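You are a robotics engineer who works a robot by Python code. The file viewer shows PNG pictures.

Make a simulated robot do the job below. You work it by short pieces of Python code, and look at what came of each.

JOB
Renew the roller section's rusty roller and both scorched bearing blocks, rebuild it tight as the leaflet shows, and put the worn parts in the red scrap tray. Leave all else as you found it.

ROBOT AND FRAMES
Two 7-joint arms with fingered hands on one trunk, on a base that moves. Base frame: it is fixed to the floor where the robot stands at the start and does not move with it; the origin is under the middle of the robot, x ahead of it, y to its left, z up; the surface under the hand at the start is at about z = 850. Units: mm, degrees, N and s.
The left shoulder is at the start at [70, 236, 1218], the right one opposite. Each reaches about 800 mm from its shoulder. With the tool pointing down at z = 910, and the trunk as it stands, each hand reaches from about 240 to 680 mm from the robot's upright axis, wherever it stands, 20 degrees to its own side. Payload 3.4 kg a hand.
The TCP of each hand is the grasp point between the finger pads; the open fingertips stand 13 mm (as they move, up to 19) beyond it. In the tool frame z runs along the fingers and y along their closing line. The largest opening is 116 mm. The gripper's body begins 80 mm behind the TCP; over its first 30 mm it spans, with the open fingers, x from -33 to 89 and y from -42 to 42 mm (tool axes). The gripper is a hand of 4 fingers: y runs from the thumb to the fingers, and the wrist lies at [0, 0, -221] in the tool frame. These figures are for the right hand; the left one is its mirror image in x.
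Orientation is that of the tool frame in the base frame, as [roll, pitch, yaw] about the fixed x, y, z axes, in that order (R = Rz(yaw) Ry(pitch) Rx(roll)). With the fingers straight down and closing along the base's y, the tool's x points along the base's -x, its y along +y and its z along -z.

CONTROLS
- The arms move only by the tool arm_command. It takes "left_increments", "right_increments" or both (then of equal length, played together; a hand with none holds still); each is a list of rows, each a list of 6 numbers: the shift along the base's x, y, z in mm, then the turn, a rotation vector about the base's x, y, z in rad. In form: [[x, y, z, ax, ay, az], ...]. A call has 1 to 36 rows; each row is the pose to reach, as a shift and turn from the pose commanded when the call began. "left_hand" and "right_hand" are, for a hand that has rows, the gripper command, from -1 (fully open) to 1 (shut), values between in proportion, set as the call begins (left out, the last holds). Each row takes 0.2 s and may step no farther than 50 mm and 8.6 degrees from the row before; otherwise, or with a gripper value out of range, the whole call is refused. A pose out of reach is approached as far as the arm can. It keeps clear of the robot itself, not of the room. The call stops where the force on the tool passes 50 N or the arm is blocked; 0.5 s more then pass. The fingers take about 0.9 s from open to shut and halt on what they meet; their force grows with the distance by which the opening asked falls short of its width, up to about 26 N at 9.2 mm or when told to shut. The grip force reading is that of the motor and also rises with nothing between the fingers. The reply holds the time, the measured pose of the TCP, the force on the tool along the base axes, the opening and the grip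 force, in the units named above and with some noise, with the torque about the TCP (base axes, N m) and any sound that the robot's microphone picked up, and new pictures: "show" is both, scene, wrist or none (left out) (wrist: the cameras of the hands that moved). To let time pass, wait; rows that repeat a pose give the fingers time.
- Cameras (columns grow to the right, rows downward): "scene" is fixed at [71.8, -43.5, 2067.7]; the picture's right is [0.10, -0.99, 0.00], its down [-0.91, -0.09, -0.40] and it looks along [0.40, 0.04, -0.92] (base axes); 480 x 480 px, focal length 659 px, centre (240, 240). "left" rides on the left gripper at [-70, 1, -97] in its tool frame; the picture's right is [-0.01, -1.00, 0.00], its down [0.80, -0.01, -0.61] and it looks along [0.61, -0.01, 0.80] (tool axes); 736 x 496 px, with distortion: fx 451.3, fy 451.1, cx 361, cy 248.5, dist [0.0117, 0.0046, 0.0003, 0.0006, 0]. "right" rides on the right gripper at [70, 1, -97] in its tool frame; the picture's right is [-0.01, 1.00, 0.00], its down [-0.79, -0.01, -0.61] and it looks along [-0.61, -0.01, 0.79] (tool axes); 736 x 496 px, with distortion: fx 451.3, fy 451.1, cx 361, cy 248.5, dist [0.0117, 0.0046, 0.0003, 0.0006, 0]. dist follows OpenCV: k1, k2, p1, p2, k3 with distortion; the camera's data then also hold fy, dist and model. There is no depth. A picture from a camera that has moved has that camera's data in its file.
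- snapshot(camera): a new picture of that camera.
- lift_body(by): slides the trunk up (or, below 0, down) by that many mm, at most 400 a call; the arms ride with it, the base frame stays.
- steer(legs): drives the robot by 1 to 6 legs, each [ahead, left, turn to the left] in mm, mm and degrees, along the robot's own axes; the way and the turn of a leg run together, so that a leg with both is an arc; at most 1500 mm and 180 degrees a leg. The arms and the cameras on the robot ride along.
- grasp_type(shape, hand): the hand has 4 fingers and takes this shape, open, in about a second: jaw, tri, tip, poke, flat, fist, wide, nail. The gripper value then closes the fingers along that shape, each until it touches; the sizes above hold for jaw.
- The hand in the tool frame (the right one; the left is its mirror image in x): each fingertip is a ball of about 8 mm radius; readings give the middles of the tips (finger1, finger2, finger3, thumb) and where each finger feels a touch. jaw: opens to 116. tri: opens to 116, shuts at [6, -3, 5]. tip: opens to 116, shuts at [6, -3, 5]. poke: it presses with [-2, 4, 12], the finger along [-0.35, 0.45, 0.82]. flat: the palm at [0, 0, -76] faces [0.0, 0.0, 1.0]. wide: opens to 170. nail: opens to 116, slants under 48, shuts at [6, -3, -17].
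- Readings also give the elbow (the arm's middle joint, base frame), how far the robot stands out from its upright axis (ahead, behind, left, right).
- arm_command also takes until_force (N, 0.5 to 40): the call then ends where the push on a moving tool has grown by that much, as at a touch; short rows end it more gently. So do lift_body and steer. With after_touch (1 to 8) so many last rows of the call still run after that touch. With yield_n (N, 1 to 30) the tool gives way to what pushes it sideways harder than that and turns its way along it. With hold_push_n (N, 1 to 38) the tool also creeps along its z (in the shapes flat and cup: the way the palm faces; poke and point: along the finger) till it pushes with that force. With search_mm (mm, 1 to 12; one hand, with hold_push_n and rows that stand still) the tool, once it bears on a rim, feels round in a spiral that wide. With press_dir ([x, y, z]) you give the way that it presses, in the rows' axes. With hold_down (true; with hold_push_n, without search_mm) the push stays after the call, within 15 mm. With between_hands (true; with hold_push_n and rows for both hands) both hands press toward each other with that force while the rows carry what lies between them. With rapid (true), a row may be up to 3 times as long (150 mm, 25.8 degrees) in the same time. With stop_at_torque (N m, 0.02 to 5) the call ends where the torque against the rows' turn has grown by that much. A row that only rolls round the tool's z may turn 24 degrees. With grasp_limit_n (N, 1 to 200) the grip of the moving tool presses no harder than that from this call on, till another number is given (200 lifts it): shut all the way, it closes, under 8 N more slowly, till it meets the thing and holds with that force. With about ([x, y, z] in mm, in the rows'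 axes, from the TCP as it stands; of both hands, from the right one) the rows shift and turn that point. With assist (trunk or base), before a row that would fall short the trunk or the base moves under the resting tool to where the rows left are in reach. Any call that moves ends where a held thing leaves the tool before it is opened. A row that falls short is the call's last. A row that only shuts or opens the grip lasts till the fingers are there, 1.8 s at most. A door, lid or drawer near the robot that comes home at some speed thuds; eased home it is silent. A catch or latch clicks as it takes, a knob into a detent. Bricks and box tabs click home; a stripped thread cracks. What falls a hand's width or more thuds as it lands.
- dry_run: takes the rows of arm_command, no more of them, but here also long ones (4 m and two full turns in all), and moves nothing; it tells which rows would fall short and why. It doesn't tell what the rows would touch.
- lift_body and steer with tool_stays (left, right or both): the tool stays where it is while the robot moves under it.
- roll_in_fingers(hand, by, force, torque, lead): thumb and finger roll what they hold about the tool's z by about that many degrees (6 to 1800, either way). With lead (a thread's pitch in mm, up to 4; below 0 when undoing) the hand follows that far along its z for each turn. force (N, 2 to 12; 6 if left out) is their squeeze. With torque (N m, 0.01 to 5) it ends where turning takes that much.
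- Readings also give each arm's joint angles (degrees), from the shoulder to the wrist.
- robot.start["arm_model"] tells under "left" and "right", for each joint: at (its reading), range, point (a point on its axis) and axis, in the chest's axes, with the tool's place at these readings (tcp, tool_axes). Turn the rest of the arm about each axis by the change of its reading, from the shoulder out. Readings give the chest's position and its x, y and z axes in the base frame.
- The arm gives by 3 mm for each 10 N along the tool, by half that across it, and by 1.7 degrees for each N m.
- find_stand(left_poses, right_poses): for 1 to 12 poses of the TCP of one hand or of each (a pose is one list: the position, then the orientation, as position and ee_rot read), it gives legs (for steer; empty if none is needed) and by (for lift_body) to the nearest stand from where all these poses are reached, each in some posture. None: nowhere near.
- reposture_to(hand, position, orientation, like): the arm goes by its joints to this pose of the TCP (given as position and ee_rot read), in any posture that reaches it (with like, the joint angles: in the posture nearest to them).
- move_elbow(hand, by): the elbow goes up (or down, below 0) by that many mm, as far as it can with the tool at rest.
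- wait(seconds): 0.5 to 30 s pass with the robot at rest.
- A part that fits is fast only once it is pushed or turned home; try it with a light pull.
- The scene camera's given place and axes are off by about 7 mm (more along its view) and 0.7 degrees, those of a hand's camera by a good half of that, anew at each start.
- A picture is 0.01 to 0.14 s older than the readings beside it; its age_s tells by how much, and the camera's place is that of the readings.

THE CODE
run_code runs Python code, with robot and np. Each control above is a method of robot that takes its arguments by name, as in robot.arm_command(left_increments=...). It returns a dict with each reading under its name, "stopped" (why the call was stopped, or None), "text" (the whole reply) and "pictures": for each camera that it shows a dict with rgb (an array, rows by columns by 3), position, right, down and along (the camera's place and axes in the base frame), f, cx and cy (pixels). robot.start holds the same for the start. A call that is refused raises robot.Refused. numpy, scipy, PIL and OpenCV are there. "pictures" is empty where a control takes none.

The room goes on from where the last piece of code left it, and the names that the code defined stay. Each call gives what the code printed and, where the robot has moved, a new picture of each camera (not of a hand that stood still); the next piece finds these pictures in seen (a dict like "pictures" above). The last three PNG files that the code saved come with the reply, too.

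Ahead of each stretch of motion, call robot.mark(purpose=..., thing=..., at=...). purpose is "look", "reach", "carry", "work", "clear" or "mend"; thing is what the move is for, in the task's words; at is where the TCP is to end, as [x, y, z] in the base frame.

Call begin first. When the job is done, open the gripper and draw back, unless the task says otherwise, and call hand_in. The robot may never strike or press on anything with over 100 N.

Request:
begin()

```text
The code runs in /workdir/runs/start0.
time_s: 0.0
left_position: [401.9, 85.5, 1053.9]
left_ee_rot: [-179.9, -0.1, 179.8]
left_wrist_force: [-0.4, -0.7, 0.6]
left_torque: [0.05, -0.05, 0.02]
left_opening: 116.1
left_grasp_force: 0.1
left_shape: jaw
left_fingertips: [[-19.7, 66.0, 4.5], [19.3, 66.5, 5.1], [18.3, -65.4, 4.4], [-18.4, -66.2, 4.7]]
left_joint angles: [86.8, 35.0, -76.3, 113.1, -87.8, 101.9, -12.0]
left_elbow: [309.4, 369.8, 1212.1]
right_position: [347.7, -218.8, 1080.8]
right_ee_rot: [179.9, 0.0, 180.0]
right_wrist_force: [0.4, 0.1, -0.1]
right_torque: [0.01, -0.03, 0.01]
right_opening: 115.8
right_grasp_force: 0.2
right_shape: jaw
right_fingertips: [[18.7, 66.3, 5.3], [-19.0, 65.8, 5.2], [-18.7, -66.2, 4.8], [19.3, -66.0, 5.1]]
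right_joint angles: [-15.7, 131.9, 27.7, 132.1, -54.6, 68.7, 141.4]
right_elbow: [147.1, -430.6, 1397.2]
trunk travel left (down, up): [-725.0, 215.0]
robot x, y, heading: [-1.7, -0.3, -0.2]
stands out: [498.0, 263.0, 435.0, 506.0]
chest position: [3.1, -0.4, 1217.7]
chest axes: [[1.0, 0.0, -0.0023], [0.0, 1.0, 0.0004], [0.0023, -0.0004, 1.0]]
at 0 s; pictures: scene, right, left
```

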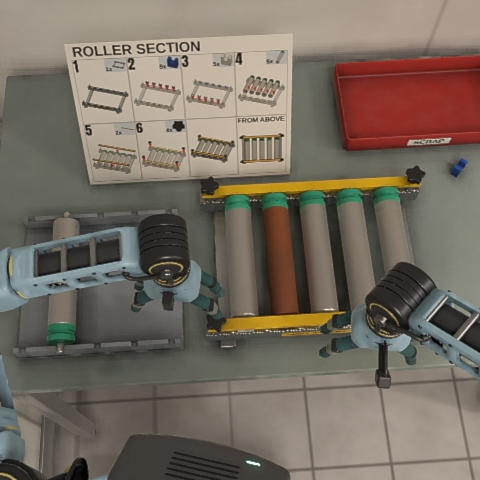

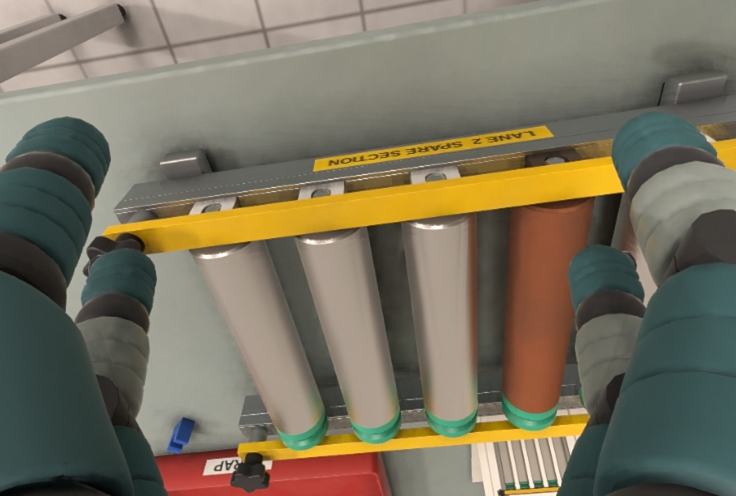

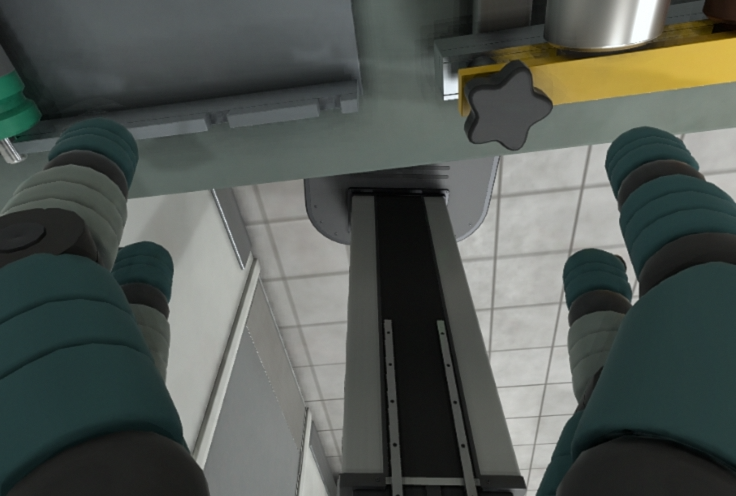

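```python
from PIL import Image
import cv2, json
s=robot.start
print(s.keys())
for k,p in s['pictures'].items():
    print(k,{a:b for a,b in p.items() if a!='rgb'})
print(json.dumps(s['arm_model'],default=str))
def crop(rgb,box,scale,name):
    im=Image.fromarray(rgb).crop(box)
    im=im.resize((int(im.width*scale),int(im.height*scale)),Image.LANCZOS)
    im.save(name)
sc=s['pictures']['scene']['rgb']
crop(sc,(55,25,305,195),5,'a.png')
crop(sc,(180,140,480,380),4,'b.png')
crop(sc,(0,180,240,400),4,'c.png')
```

```text
dict_keys(['stopped', 'text', 'time_s', 'left_position', 'left_ee_rot', 'left_wrist_force', 'left_torque', 'left_opening', 'left_grasp_force', 'left_shape', 'left_fingertips', 'left_joint angles', 'left_elbow', 'right_position', 'right_ee_rot', 'right_wrist_force', 'right_torque', 'right_opening', 'right_grasp_force', 'right_shape', 'right_fingertips', 'right_joint angles', 'right_elbow', 'trunk travel left (down, up)', 'robot x, y, heading', 'stands out', 'chest position', 'chest axes', 'pictures', 'arm_model'])
scene {'position': array([  71.8,  -43.5, 2067.7]), 'right': array([ 0.1005, -0.9949,  0.    ]), 'down': array([-0.9105, -0.092 , -0.4032]), 'along': array([ 0.4012,  0.0405, -0.9151]), 'f': 659.4, 'cx': 240.0, 'cy': 240.0, 'age_s': 0.088}
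right {'position': array([ 278.4, -219.2, 1178.2]), 'right': array([ 9.2e-03,  1.0e+00, -9.0e-04]), 'down': array([ 0.7951, -0.0067,  0.6064]), 'along': array([ 0.6064, -0.0063, -0.7951]), 'f': 451.3, 'cx': 361.0, 'cy': 248.5, 'fy': 451.1, 'dist': array([0.0117, 0.0046, 0.0003, 0.0006, 0.    ]), 'model': 'radial', 'age_s': 0.073}
left {'position': array([ 471.7,   85.3, 1149.3]), 'right': array([ 1.09e-02, -1.00e+00, -4.00e-04]), 'down': array([-0.7945, -0.0089,  0.6071]), 'along': array([-0.6071, -0.0063, -0.7947]), 'f': 451.3, 'cx': 361.0, 'cy': 248.5, 'fy': 451.1, 'dist': array([0.0117, 0.0046, 0.0003, 0.0006, 0.    ]), 'model': 'radial', 'age_s': 0.092}
{"left": {"at": [86.84, 35.02, -76.3, 113.11, -87.77, 101.93, -11.98], "range": [[-66.0, 170.0], [-23.0, 147.0], [-147.0, 147.0], [2.0, 144.0], [-164.0, 164.0], [-115.0, 115.0], [-172.0, 172.0]], "point": [[67.2, 169.7, 0.2], [67.2, 236.6, 0.1], [134.3, 283.7, -3.4], [307.1, 370.8, -5.8], [354.8, 284.0, 15.6], [396.6, 86.5, 58.5], [396.8, 86.5, 3.5]], "axis": [[0.0, -1.0, 0.0004], [0.0527, 0.0004, 0.9986], [-0.8178, -0.5738, 0.0434], [0.0845, -0.1944, -0.9773], [-0.2025, 0.957, -0.2079], [0.9782, 0.2078, 0.0035], [-0.0036, 0.0004, 1.0]], "slides": [false, false, false, false, false, false, false], "tcp": [397.4, 86.4, -162.9], "tool_axes": [[-1.0, -0.0002, -0.0036], [-0.0002, 1.0, -0.0004], [0.0036, -0.0004, -1.0]]}, "right": {"at": [-15.65, 131.94, 27.69, 132.09, -54.59, 68.71, 141.44], "range": [[-66.0, 170.0], [-23.0, 147.0], [-147.0, 147.0], [2.0, 144.0], [-164.0, 164.0], [-115.0, 115.0], [-172.0, 172.0]], "point": [[67.2, -168.6, 0.3], [67.2, -235.5, 0.4], [81.8, -296.5, 53.2], [143.2, -430.0, 179.3], [221.7, -369.0, 159.9], [341.8, -218.6, 85.4], [342.0, -218.6, 30.4]], "axis": [[0.0, -1.0, 0.0004], [-0.9635, 0.0001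, 0.2676], [0.1788, -0.7435, 0.6444], [-0.2716, 0.5922, 0.7587], [0.5819, 0.7289, -0.3607], [-0.7821, 0.6231, -0.0025], [0.0036, 0.0005, -1.0]], "slides": [false, false, false, false, false, false, false], "tcp": [342.6, -218.5, -136.0], "tool_axes": [[-1.0, -0.0003, -0.0036], [-0.0003, 1.0, 0.0005], [0.0036, 0.0005, -1.0]]}}
at 0 s; pictures: a.png, b.png, c.png
```

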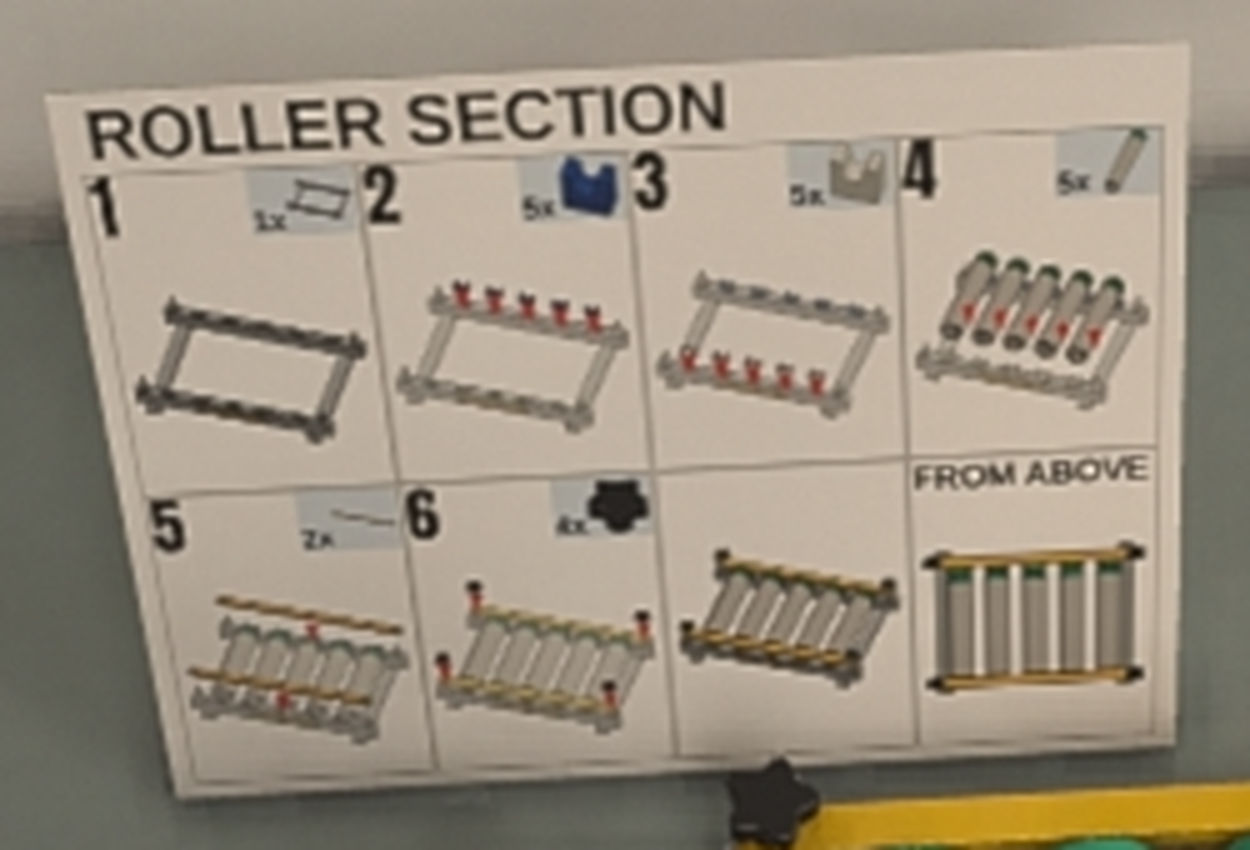

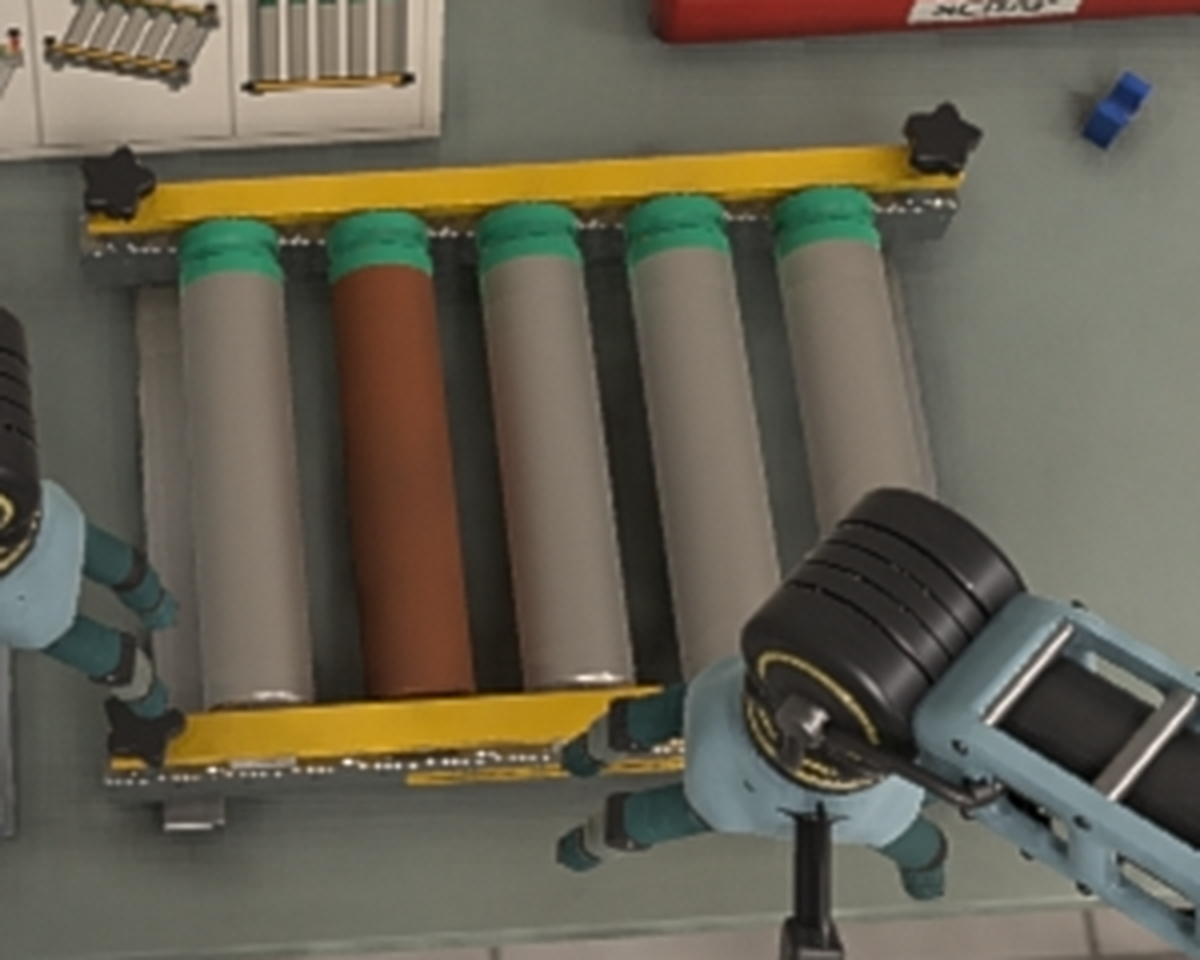

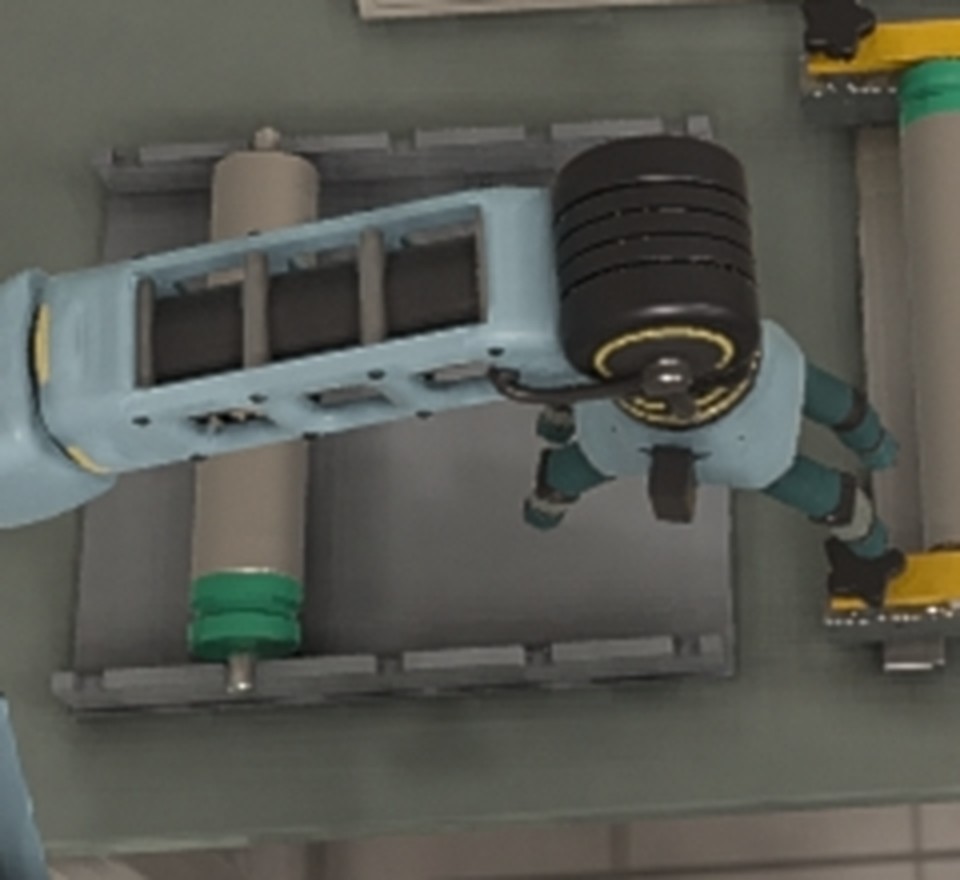

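```python
r=s['pictures']['right']['rgb']; l=s['pictures']['left']['rgb']
crop(r,(60,110,420,300),3.6,'a.png')
crop(r,(400,50,736,280),3.8,'b.png')
crop(l,(400,0,736,180),3.8,'c.png')
```

```text
at 0 s; pictures: a.png, b.png, c.png
```

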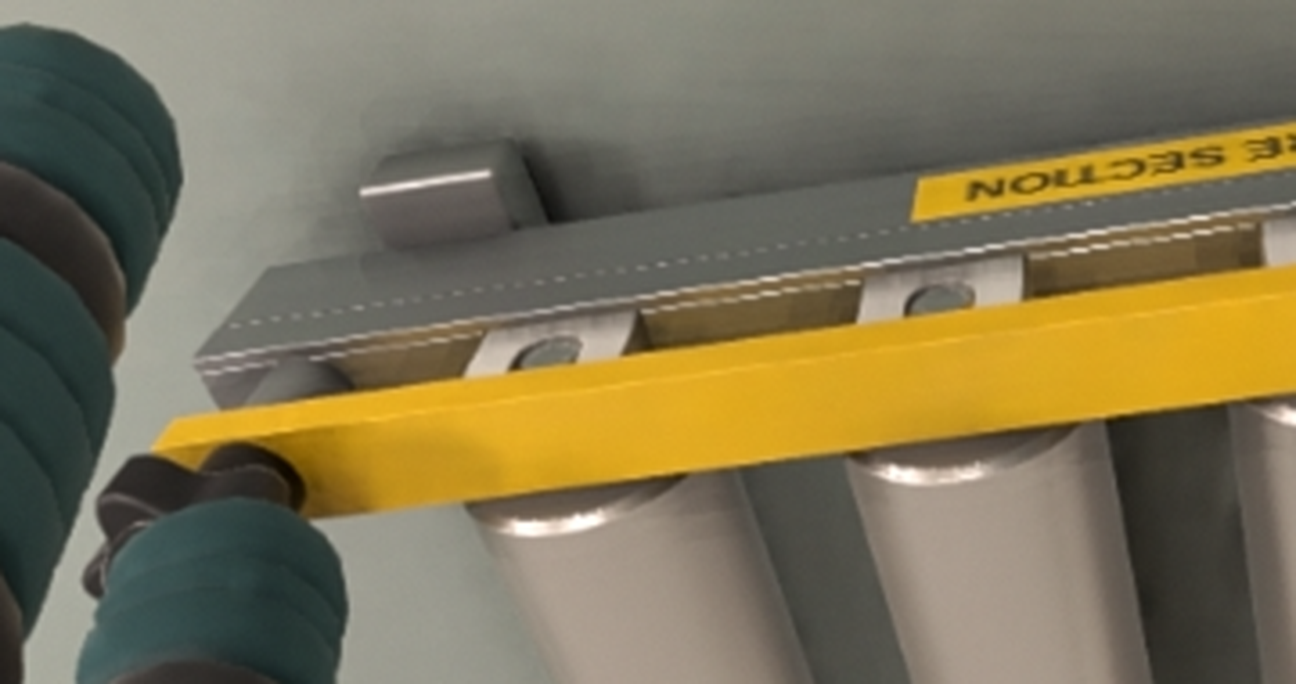

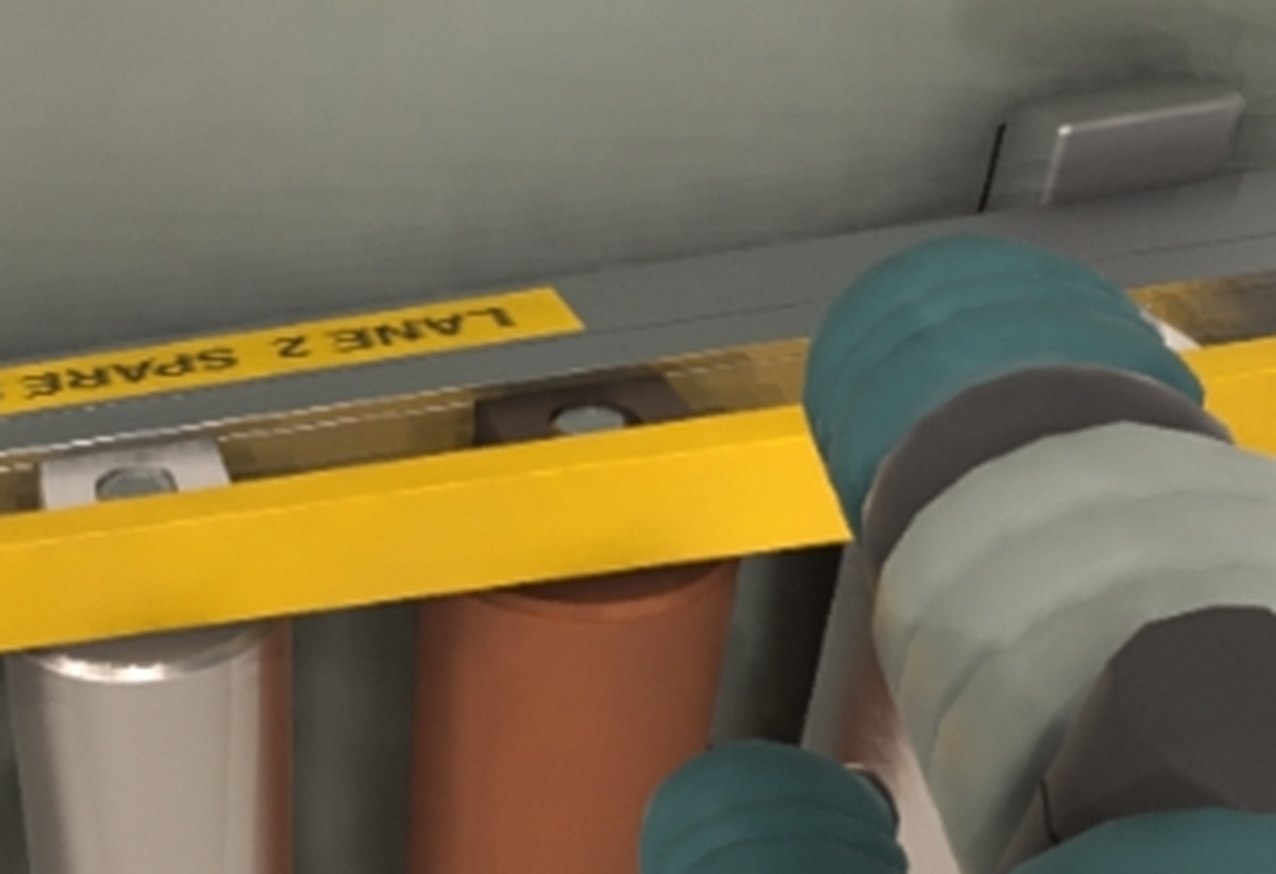

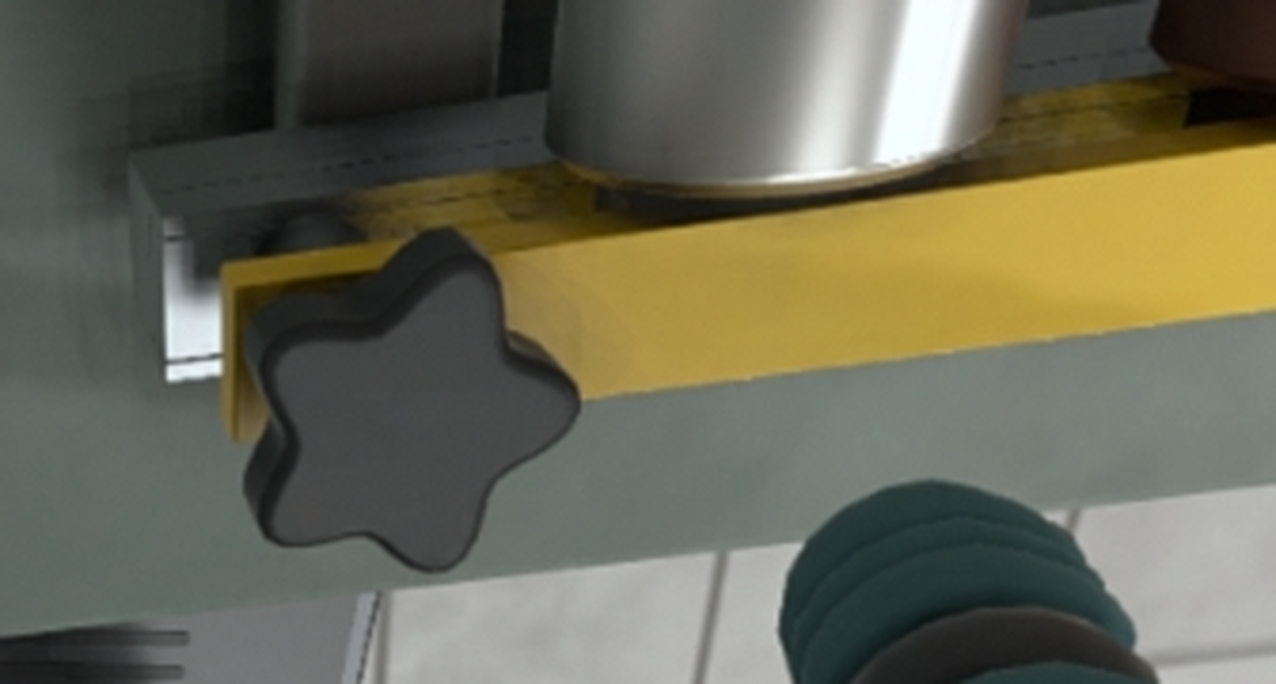

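```python
crop(r,(140,360,620,496),2.8,'a.png')
crop(sc,(320,40,480,260),5,'b.png')
crop(l,(0,0,400,200),3.3,'c.png')
```

```text
at 0 s; pictures: a.png, b.png, c.png
```

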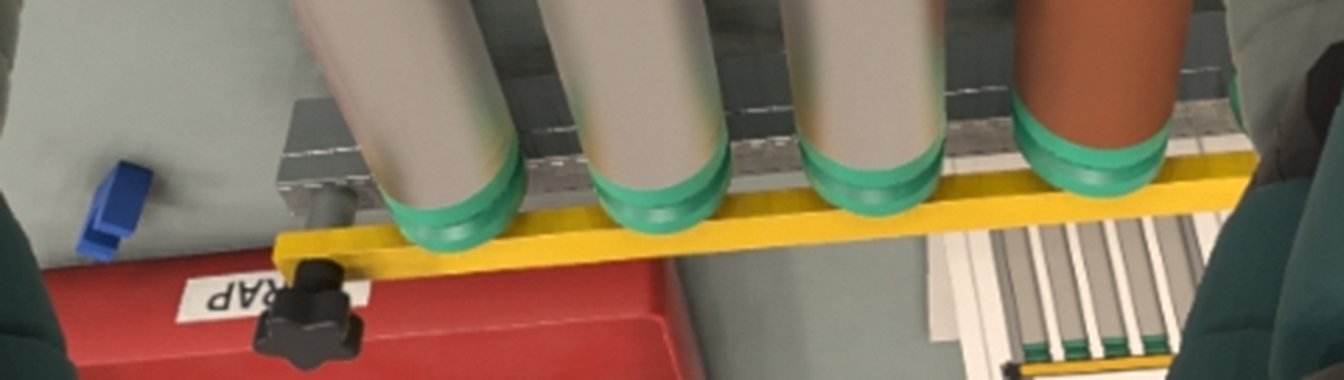

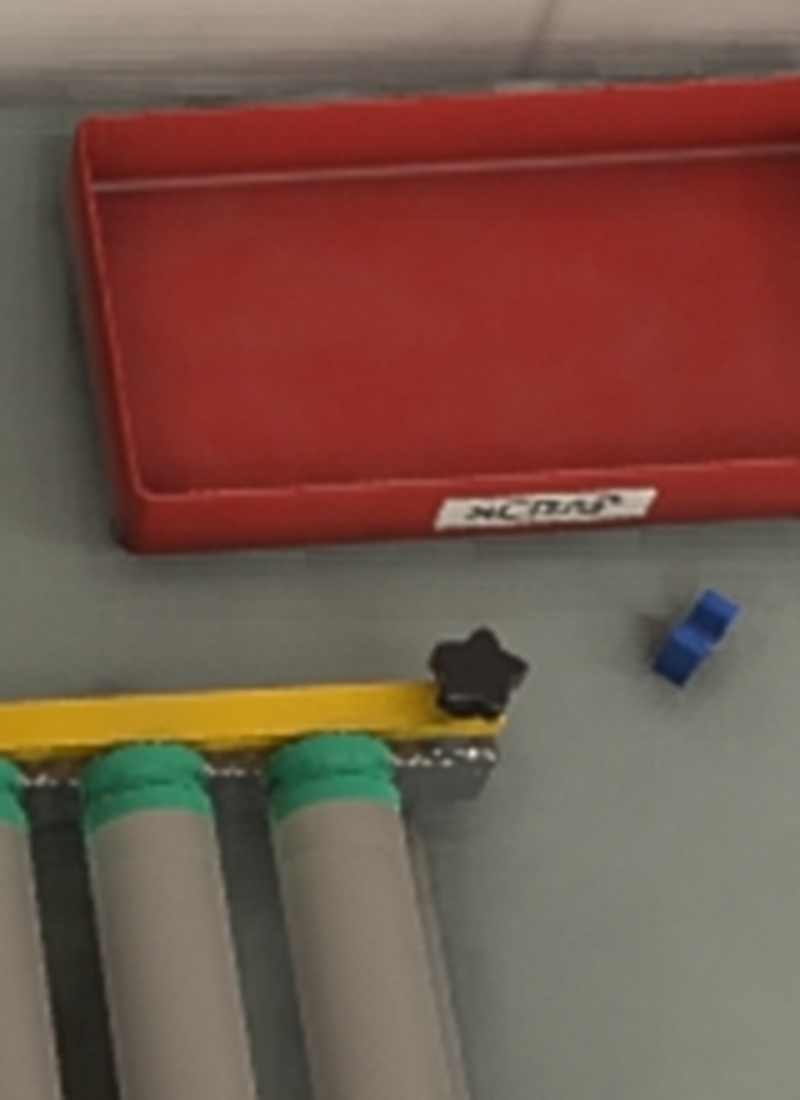

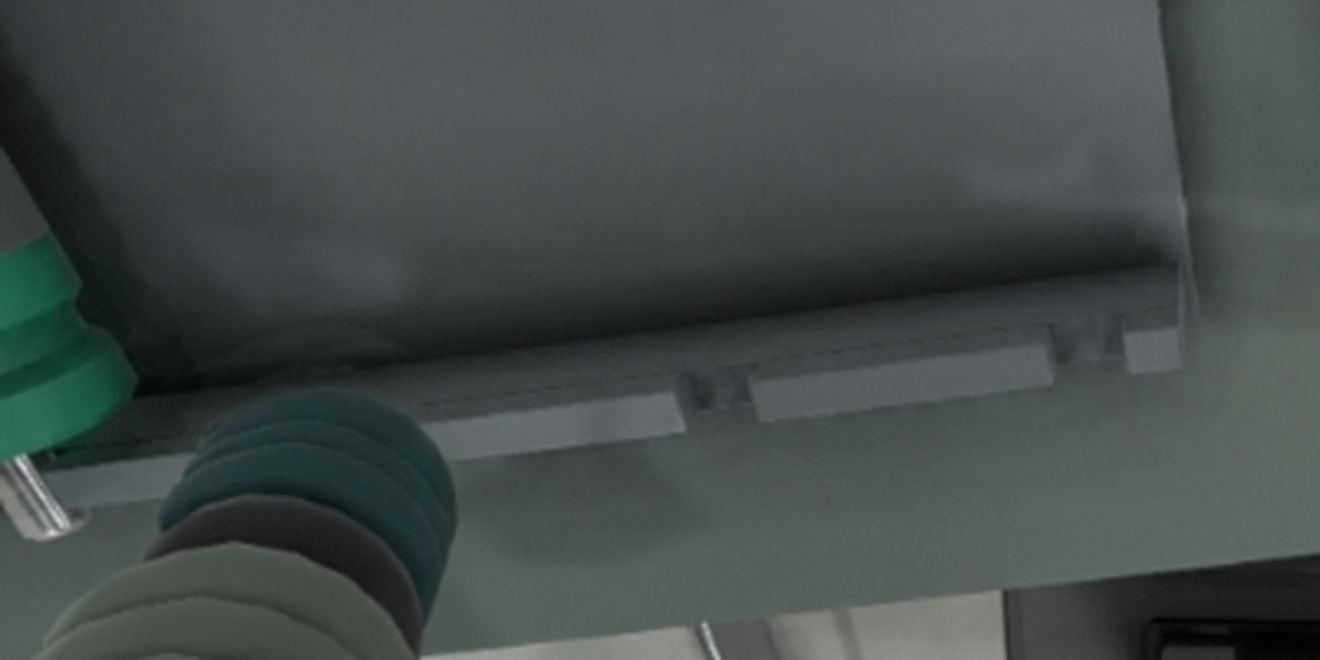

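```python
from scipy.spatial.transform import Rotation as Rot
np.set_printoptions(precision=2,suppress=True,linewidth=160)
def ray(p,u,v):
    fx=p['f']; fy=p.get('fy',fx)
    if 'dist' in p:
        K=np.array([[fx,0,p['cx']],[0,fy,p['cy']],[0,0,1.]])
        x,y=cv2.undistortPoints(np.array([[[u,v]]],float),K,np.array(p['dist'],float))[0,0]
    else:
        x=(u-p['cx'])/fx; y=(v-p['cy'])/fy
    d=np.array(p['along'])+x*np.array(p['right'])+y*np.array(p['down'])
    return np.array(p['position'],float),d/np.linalg.norm(d)
def onz(p,u,v,z):
    o,d=ray(p,u,v); return o+d*(z-o[2])/d[2]
def proj(p,X):
    X=np.atleast_2d(np.array(X,float))-p['position']
    c=np.stack([X@p['right'],X@p['down'],X@p['along']],1)
    fx=p['f']; fy=p.get('fy',fx)
    K=np.array([[fx,0,p['cx']],[0,fy,p['cy']],[0,0,1.]])
    uv,_=cv2.projectPoints(c,np.zeros(3),np.zeros(3),K,np.array(p.get('dist',np.zeros(5)),float))
    return uv[:,0,:].squeeze()
def tri(*obs):
    A=np.zeros((3,3));b=np.zeros(3);rs=[]
    for p,u,v in obs:
        o,d=ray(p,u,v);M=np.eye(3)-np.outer(d,d);A+=M;b+=M@o;rs.append((o,M))
    X=np.linalg.solve(A,b)
    return X,[round(float(np.linalg.norm(M@(X-o))),1) for o,M in rs]
S0=s['pictures']['scene'];R0=s['pictures']['right'];L0=s['pictures']['left']
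print('FR knob',tri((S0,415.5,173.8),(R0,250,479.6)))
print('NL knob',tri((S0,216.3,322.5),(L0,507.9,107.9)))
print('blue',tri((S0,320+700/5,40+625/5),(R0,140+112/2.8,360+218/2.8)))
print('far bar right end',tri((S0,180+963/4,140+172/4),(R0,140+275/2.8,360+255/2.8)))
print('near bar left end',tri((S0,180+112/4,140+758/4),(L0,400+238/3.8,440/3.8)))
print('foot',tri((S0,180+166/4,140+826/4),(R0,400+1240/3.8,50+95/3.8)))
print('foot',tri((S0,180+222/4,140+824/4),(R0,400+1062/3.8,50+130/3.8)))
print('label',tri((S0,180+408/4,140+775/4),(R0,400+585/3.8,50+328/3.8)))
for n,(u,v) in dict(FL=(209.5,185.5),FR=(415.5,173.8),NL=(216.3,322.5)).items():
    print(n,[onz(S0,u,v,z) for z in (920,940)])
for n,(u,v) in dict(tl=(0,76),bl=(0,393),br=(480,360),tr=(480,55),tray1=(345,150),tray2=(480,143),tray3=(338,78)).items():
    print(n,onz(S0,u,v,850))
```

```text
FR knob (array([ 727.6 , -323.94,  961.8 ]), [8.5, 8.5])
NL knob (array([400.29,  26.47, 959.23]), [5.2, 5.2])
blue (array([ 808.61, -439.68,  872.62]), [10.4, 10.4])
far bar right end (array([ 723.27, -340.48,  935.46]), [8.5, 8.5])
near bar left end (array([390.55,  40.86, 941.65]), [4.7, 4.7])
foot (array([376.27,  22.26, 867.07]), [3.3, 3.3])
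foot (array([381.89,  -3.37, 863.24]), [2.2, 2.2])
label (array([409.87, -86.95, 880.74]), [1.5, 1.5])
FL [array([685.89,  79.01, 920.  ]), array([675.19,  76.87, 940.  ])]
FR [array([ 753.31, -325.7 ,  920.  ]), array([ 741.44, -320.79,  940.  ])]
NL [array([408.99,  33.46, 920.  ]), array([403.11,  32.12, 940.  ])]
tl [955.12 592.37 850.  ]
bl [256.94 416.78 850.  ]
br [ 406.98 -460.32  850.  ]
tr [1124.37 -492.63  850.  ]
tray1 [ 838.43 -192.68  850.  ]
tray2 [ 885.29 -481.86  850.  ]
tray3 [1026.55 -169.98  850.  ]
at 0 s; pictures: none, as the robot has not moved
```

```python
print('left leg foot',onz(S0,92,428,0))
print('right leg foot',onz(R0,122,15,0))
for z in (100,200,300):
    print(z,[onz(L0,u,v,z) for u,v in [(305,182),(500,160),(350,243),(456,240),(350,192),(447,192)]])
print('table edge L',onz(L0,200,190,850),onz(L0,600,143,850),'R',onz(R0,0,97,850),onz(R0,560,2,850))
crop(sc,(0,340,480,480),2.8,'a.png')
crop(l,(200,130,600,496),3,'b.png')
crop(r,(0,0,400,130),3.3,'c.png')
```

```text
left leg foot [310.78 433.39   0.  ]
right leg foot [ 483.5 -782.7    0. ]
100 [array([-111.43,  226.64,  100.  ]), array([ -42.93, -272.87,  100.  ]), array([-310.18,  109.09,  100.  ]), array([-295.97, -196.4 ,  100.  ]), array([-140.32,  108.43,  100.  ]), array([-137.54, -150.37,  100.  ])]
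200 [array([-55.86, 213.17, 200.  ]), array([   6.11, -238.74,  200.  ]), array([-235.67,  106.82,  200.  ]), array([-222.81, -169.56,  200.  ]), array([-81.99, 106.23, 200.  ]), array([ -79.48, -127.91,  200.  ])]
300 [array([ -0.28, 199.7 , 300.  ]), array([  55.16, -204.6 ,  300.  ]), array([-161.15,  104.55,  300.  ]), array([-149.65, -142.71,  300.  ]), array([-23.66, 104.02, 300.  ]), array([ -21.42, -105.45,  300.  ])]
table edge L [297.56 205.69 850.  ] [338.6  -84.46 850.  ] R [ 388.62 -481.62  850.  ] [330.59 -92.27 850.  ]
at 0 s; pictures: a.png, b.png, c.png
```

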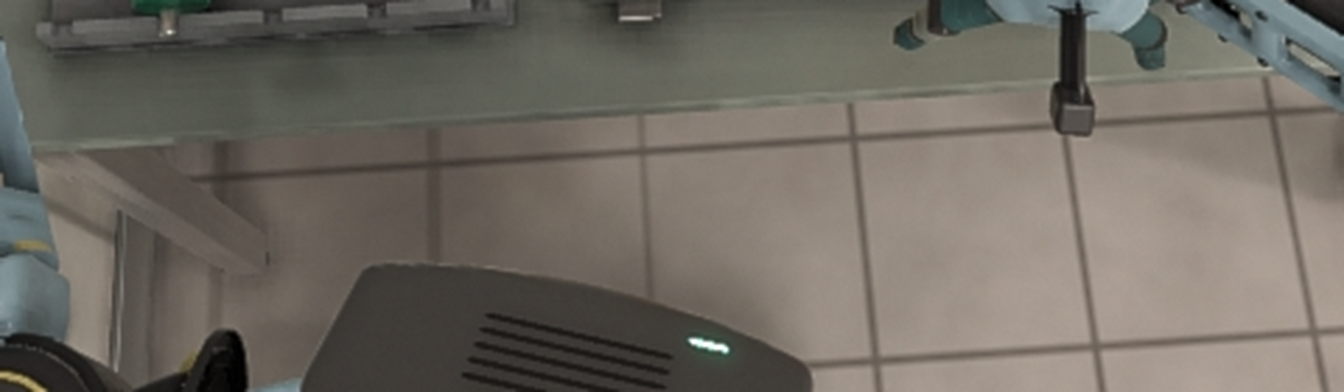

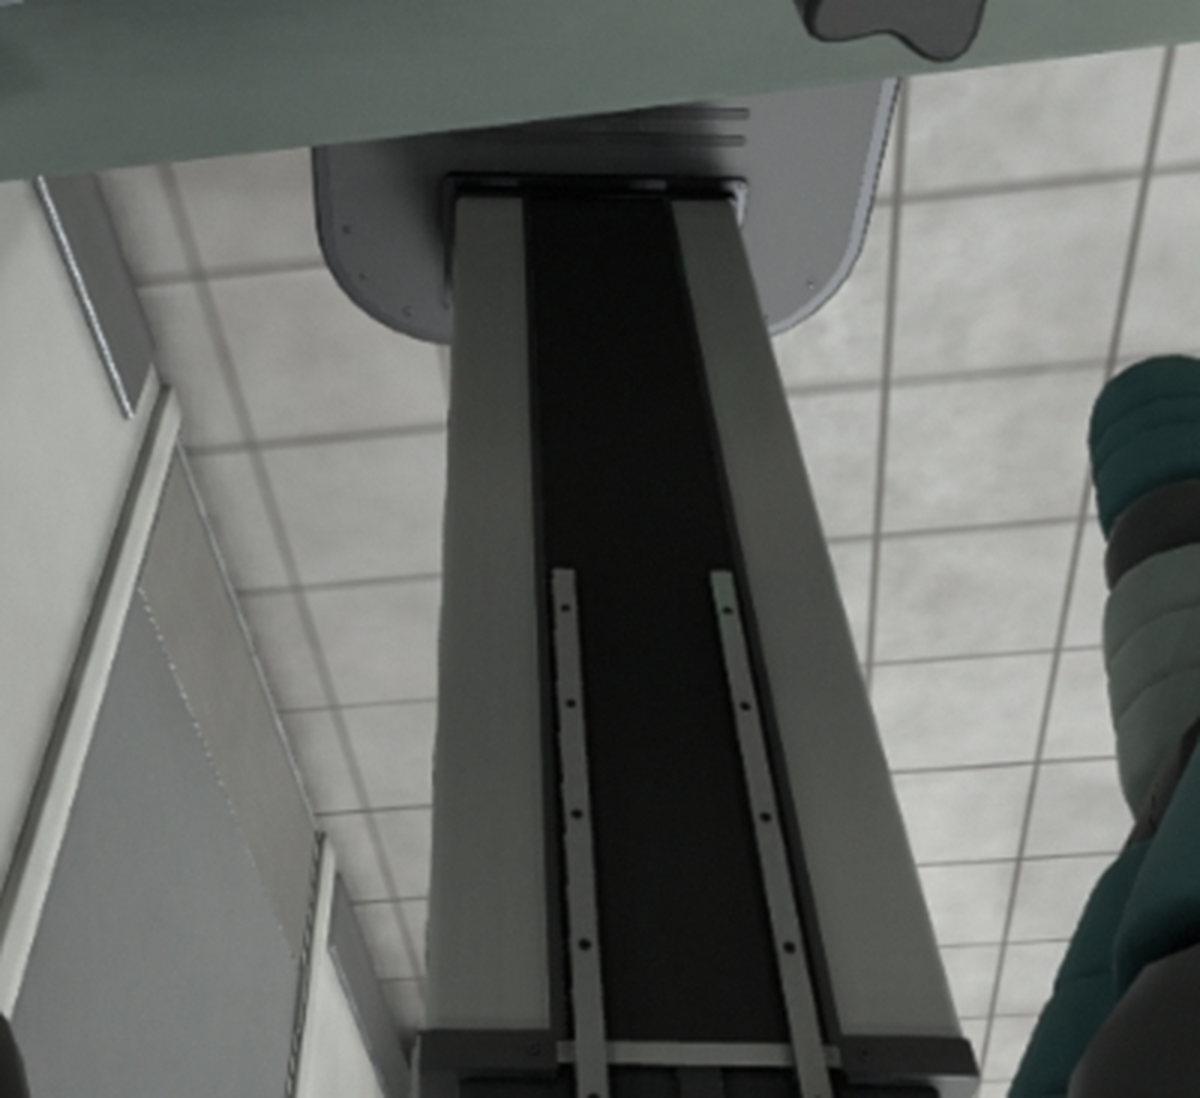

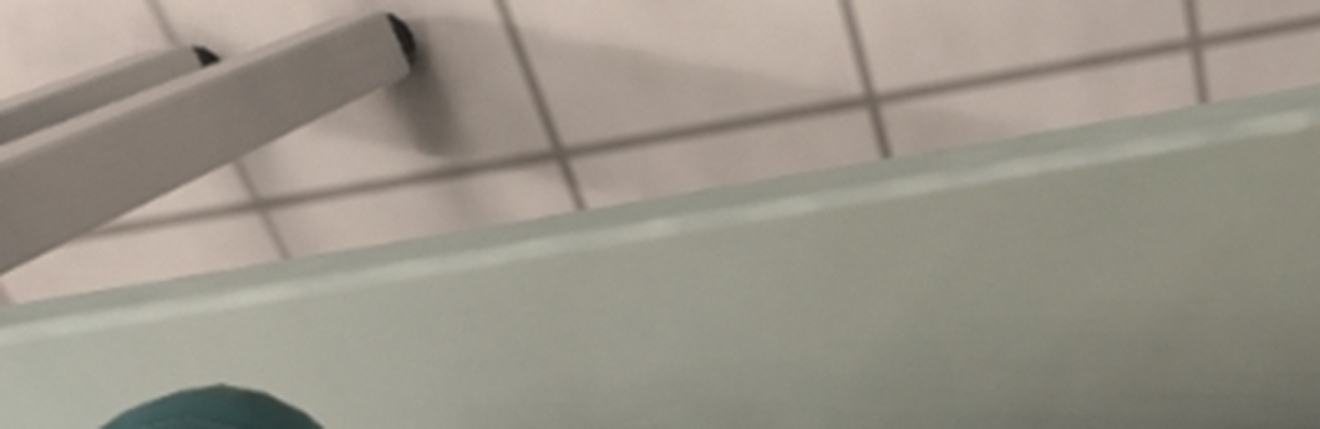

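```python
def Rm(rpy): return Rot.from_euler('xyz',rpy,degrees=True).as_matrix()
def pose(st,h): return np.array(st[h+'_position'],float),Rm(st[h+'_ee_rot'])
def sphere_outline(p,C,rad,n=60):
    d=C-p['position'];D=np.linalg.norm(d);d=d/D
    a=np.cross(d,[0,0,1.]);a/=np.linalg.norm(a);b=np.cross(d,a)
    t=np.linspace(0,2*np.pi,n)
    c=C-d*rad**2/D; rr=rad*np.sqrt(1-(rad/D)**2)
    return proj(p,c+rr*(np.outer(np.cos(t),a)+np.outer(np.sin(t),b)))
for h,nm in (('right','a.png'),('left','b.png')):
    p=s['pictures'][h];P,R=pose(s,h)
    print(h,R.T@(p['position']-P),R.T@p['right'],R.T@p['down'],R.T@p['along'])
    im=cv2.resize(p['rgb'],None,fx=2,fy=2,interpolation=cv2.INTER_CUBIC)
    for t in [[19,66,5],[-19,66,5],[-19,-66,5],[19,-66,5]]:
        o=sphere_outline(p,P+R@np.array(t,float),8)
        cv2.polylines(im,[np.round((o+.5)*2-.5).astype(np.int32)],True,(255,0,0),1)
    Image.fromarray(im).save(nm)
```

```text
right [ 69.3   -0.23 -97.4 ] [-0.01  1.    0.  ] [-0.8  -0.01 -0.61] [-0.61 -0.01  0.8 ]
left [-69.63  -0.12 -95.52] [-0.01 -1.    0.  ] [ 0.8  -0.01 -0.61] [ 0.61 -0.01  0.8 ]
at 0 s; pictures: a.png, b.png
```

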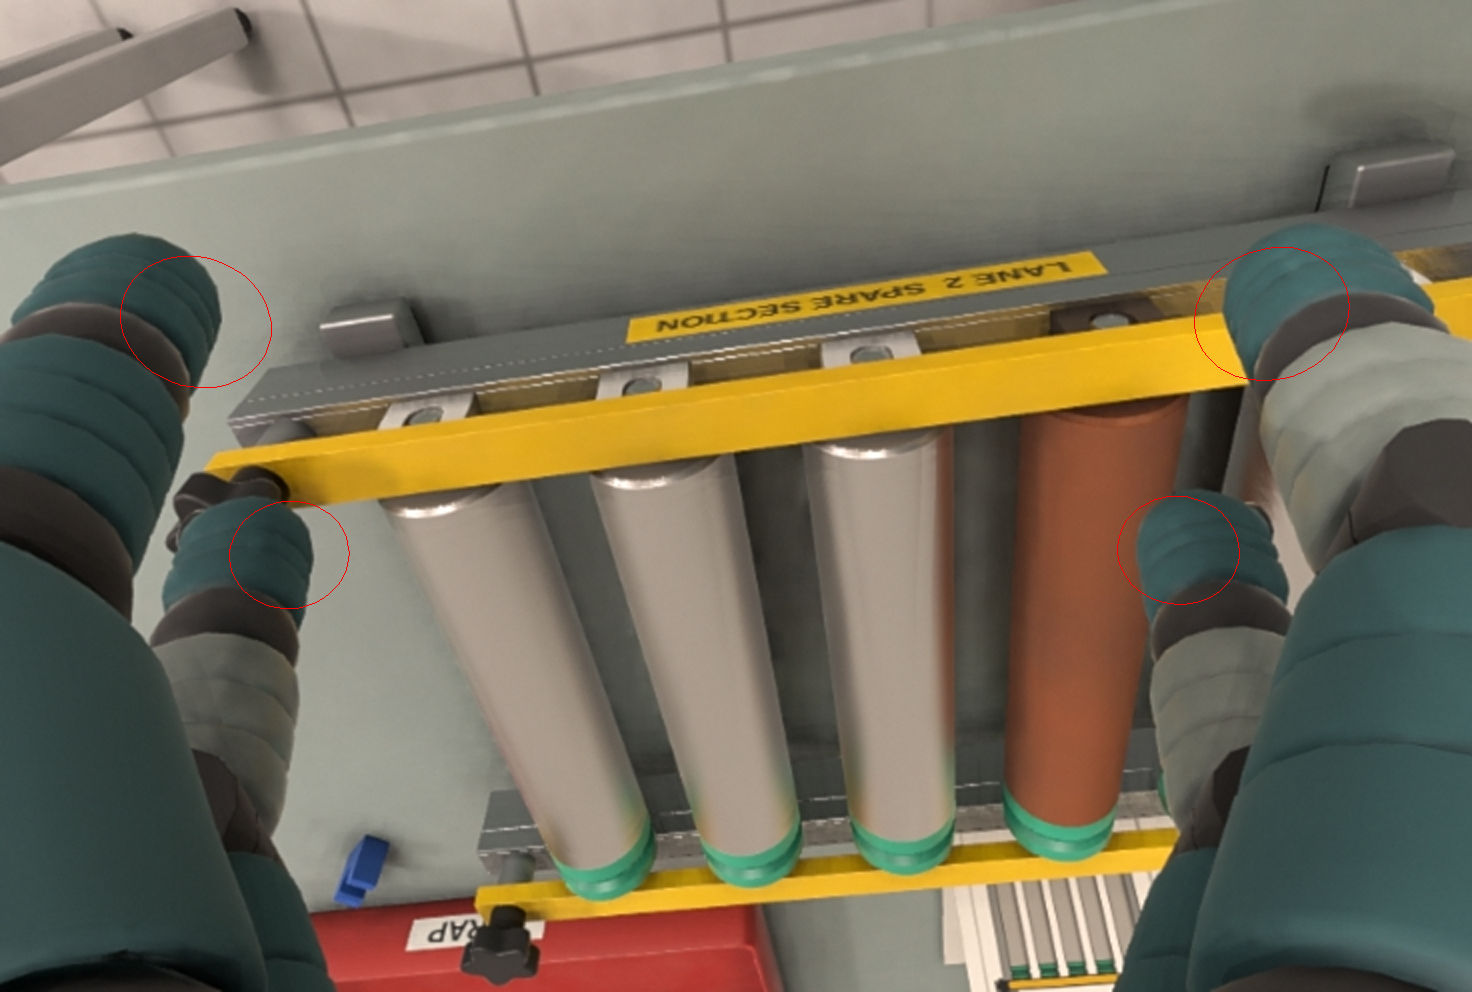

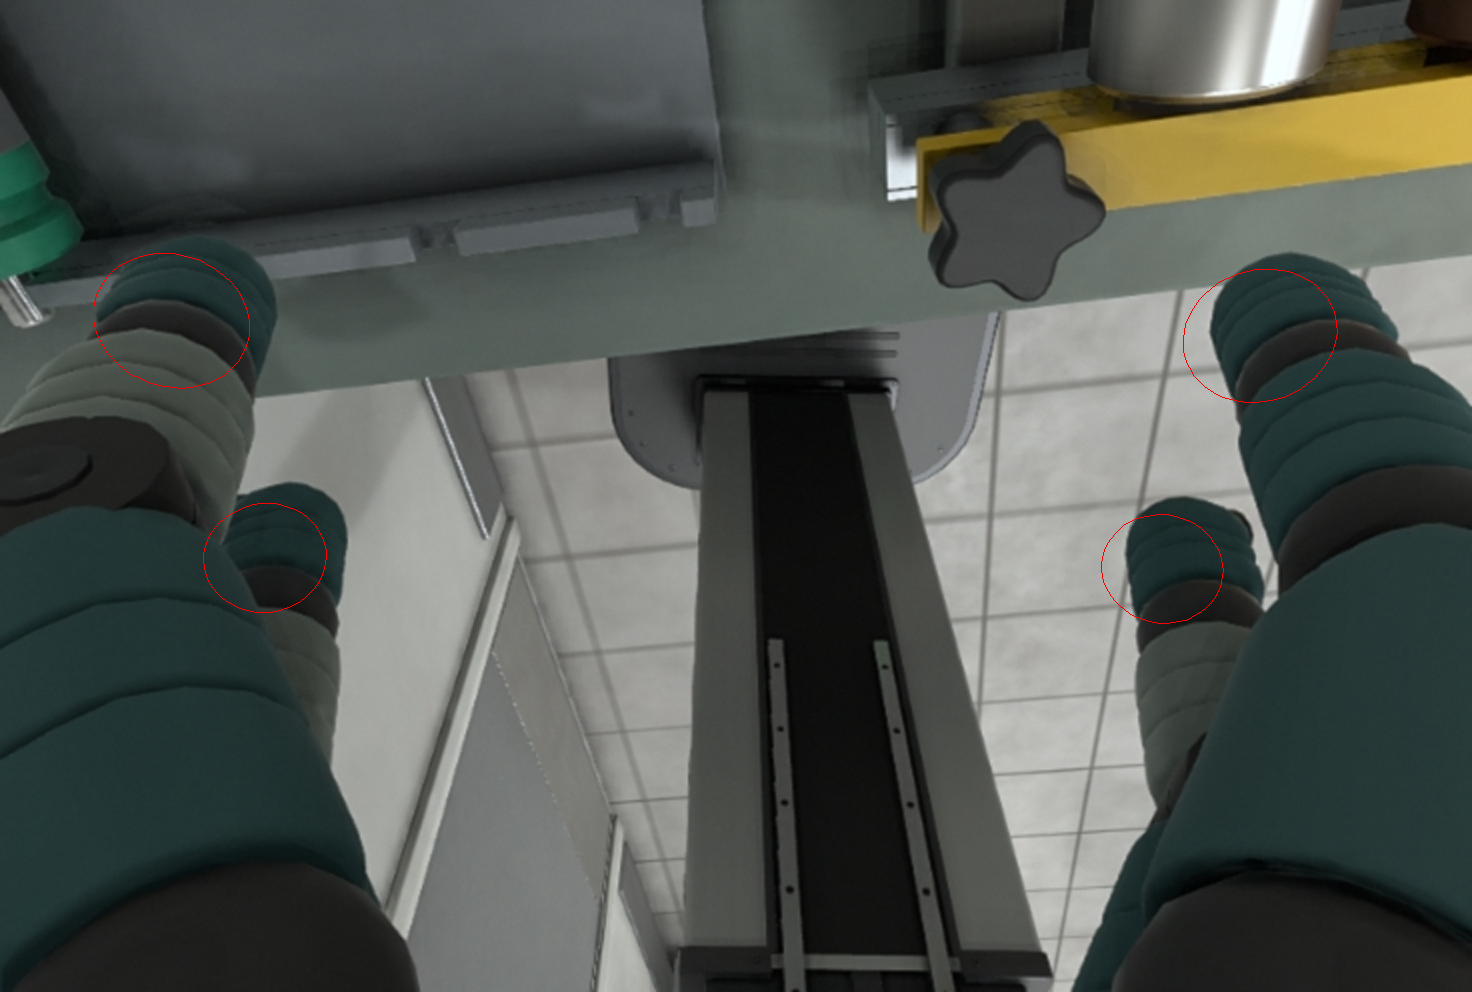

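```python
from scipy.optimize import least_squares
AM=s['arm_model']
def fk(h,q,full=False):
    m=AM[h];R=np.eye(3);t=np.zeros(3);pts=[]
    for i in range(7):
        a=np.array(m['axis'][i]);a=a/np.linalg.norm(a);p=np.array(m['point'][i])
        pts.append(R@p+t)
        Ri=Rot.from_rotvec(a*np.radians(q[i]-m['at'][i])).as_matrix()
        t=t+R@(p-Ri@p);R=R@Ri
    P=R@np.array(m['tcp'])+t;Rt=R@np.array(m['tool_axes']).T
    return (P,Rt,pts) if full else (P,Rt)
def ik(h,P,R,q0):
    lo,hi=np.array(AM[h]['range']).T
    mid=(lo+hi)/2;half=(hi-lo)/2
    def f(q):
        p,r=fk(h,q)
        return np.r_[p-P,Rot.from_matrix(r@R.T).as_rotvec()*200,((q-mid)/half)**5*1.0]
    o=least_squares(f,np.clip(q0,lo+1,hi-1),bounds=(lo,hi),max_nfev=60)
    return o.x,np.linalg.norm(o.fun[:6])
for h in ('left','right'):
    P,R=fk(h,s[h+'_joint angles']);print(P,R)
def Rdown(yaw): return Rm([180,0,180+yaw])   # yaw 0: tool x=-X, y=+Y
TH=8.5
U=np.array([np.cos(np.radians(TH)),np.sin(np.radians(TH)),0]);V=np.array([-U[1],U[0],0]);Z=np.array([0,0,1.])
def uv(X): return np.array([X@U,X@V,X[2]])
for n,X in dict(NL=[400,27,959],FR=[728,-324,960],blue=[808,-440,872],FL=onz(S0,209.5,185.5,960),spareN=onz(S0,60,352,890),spareF=onz(S0,66,213,890),rackR=onz(S0,183,348,850),rackRF=onz(S0,178,212,880),
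    leafL=onz(S0,90,184,850),leafR=onz(S0,290,174,850),tray1=onz(S0,345,150,850),tray2=onz(S0,480,143,850),tray3=onz(S0,338,78,850),edge=onz(S0,240,380,850)).items():
    print(n,uv(np.array(X,float)))
a=[robot.snapshot(camera='right') for i in range(4)]
print(a[0].keys())
for x in a: print(x['pictures']['right']['position'],x['pictures']['right']['along']*100,x.get('right_position'))
```

```text
[ 397.41   86.21 -163.13] [[-1.  0.  0.]
 [ 0.  1. -0.]
 [-0. -0. -1.]]
[ 342.49 -218.41 -136.22] [[-1. -0.  0.]
 [-0.  1.  0.]
 [-0.  0. -1.]]
NL [399.6  -32.42 959.  ]
FR [ 672.11 -428.05  960.  ]
blue [ 734.09 -554.6   872.  ]
FL [668.24 -24.3  960.  ]
spareN [376.53 258.65 890.  ]
spareF [658.   264.23 890.  ]
rackR [383.77  38.5  850.  ]
rackRF [654.58  42.68 880.  ]
leafL [743.69 228.74 850.  ]
leafR [ 747.61 -191.93  850.  ]
tray1 [ 800.74 -314.49  850.  ]
tray2 [ 804.35 -607.43  850.  ]
tray3 [ 990.15 -319.85  850.  ]
edge [318.54 -65.79 850.  ]
dict_keys(['stopped', 'text', 'taken', 'pictures'])
[ 278.4 -219.2 1178.2] [ 60.64  -0.63 -79.51] None
[ 278.4 -219.2 1178.2] [ 60.64  -0.63 -79.51] None
[ 278.4 -219.2 1178.2] [ 60.64  -0.63 -79.51] None
[ 278.4 -219.2 1178.2] [ 60.64  -0.63 -79.51] None
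at 0 s; pictures: none, as the robot has not moved
```

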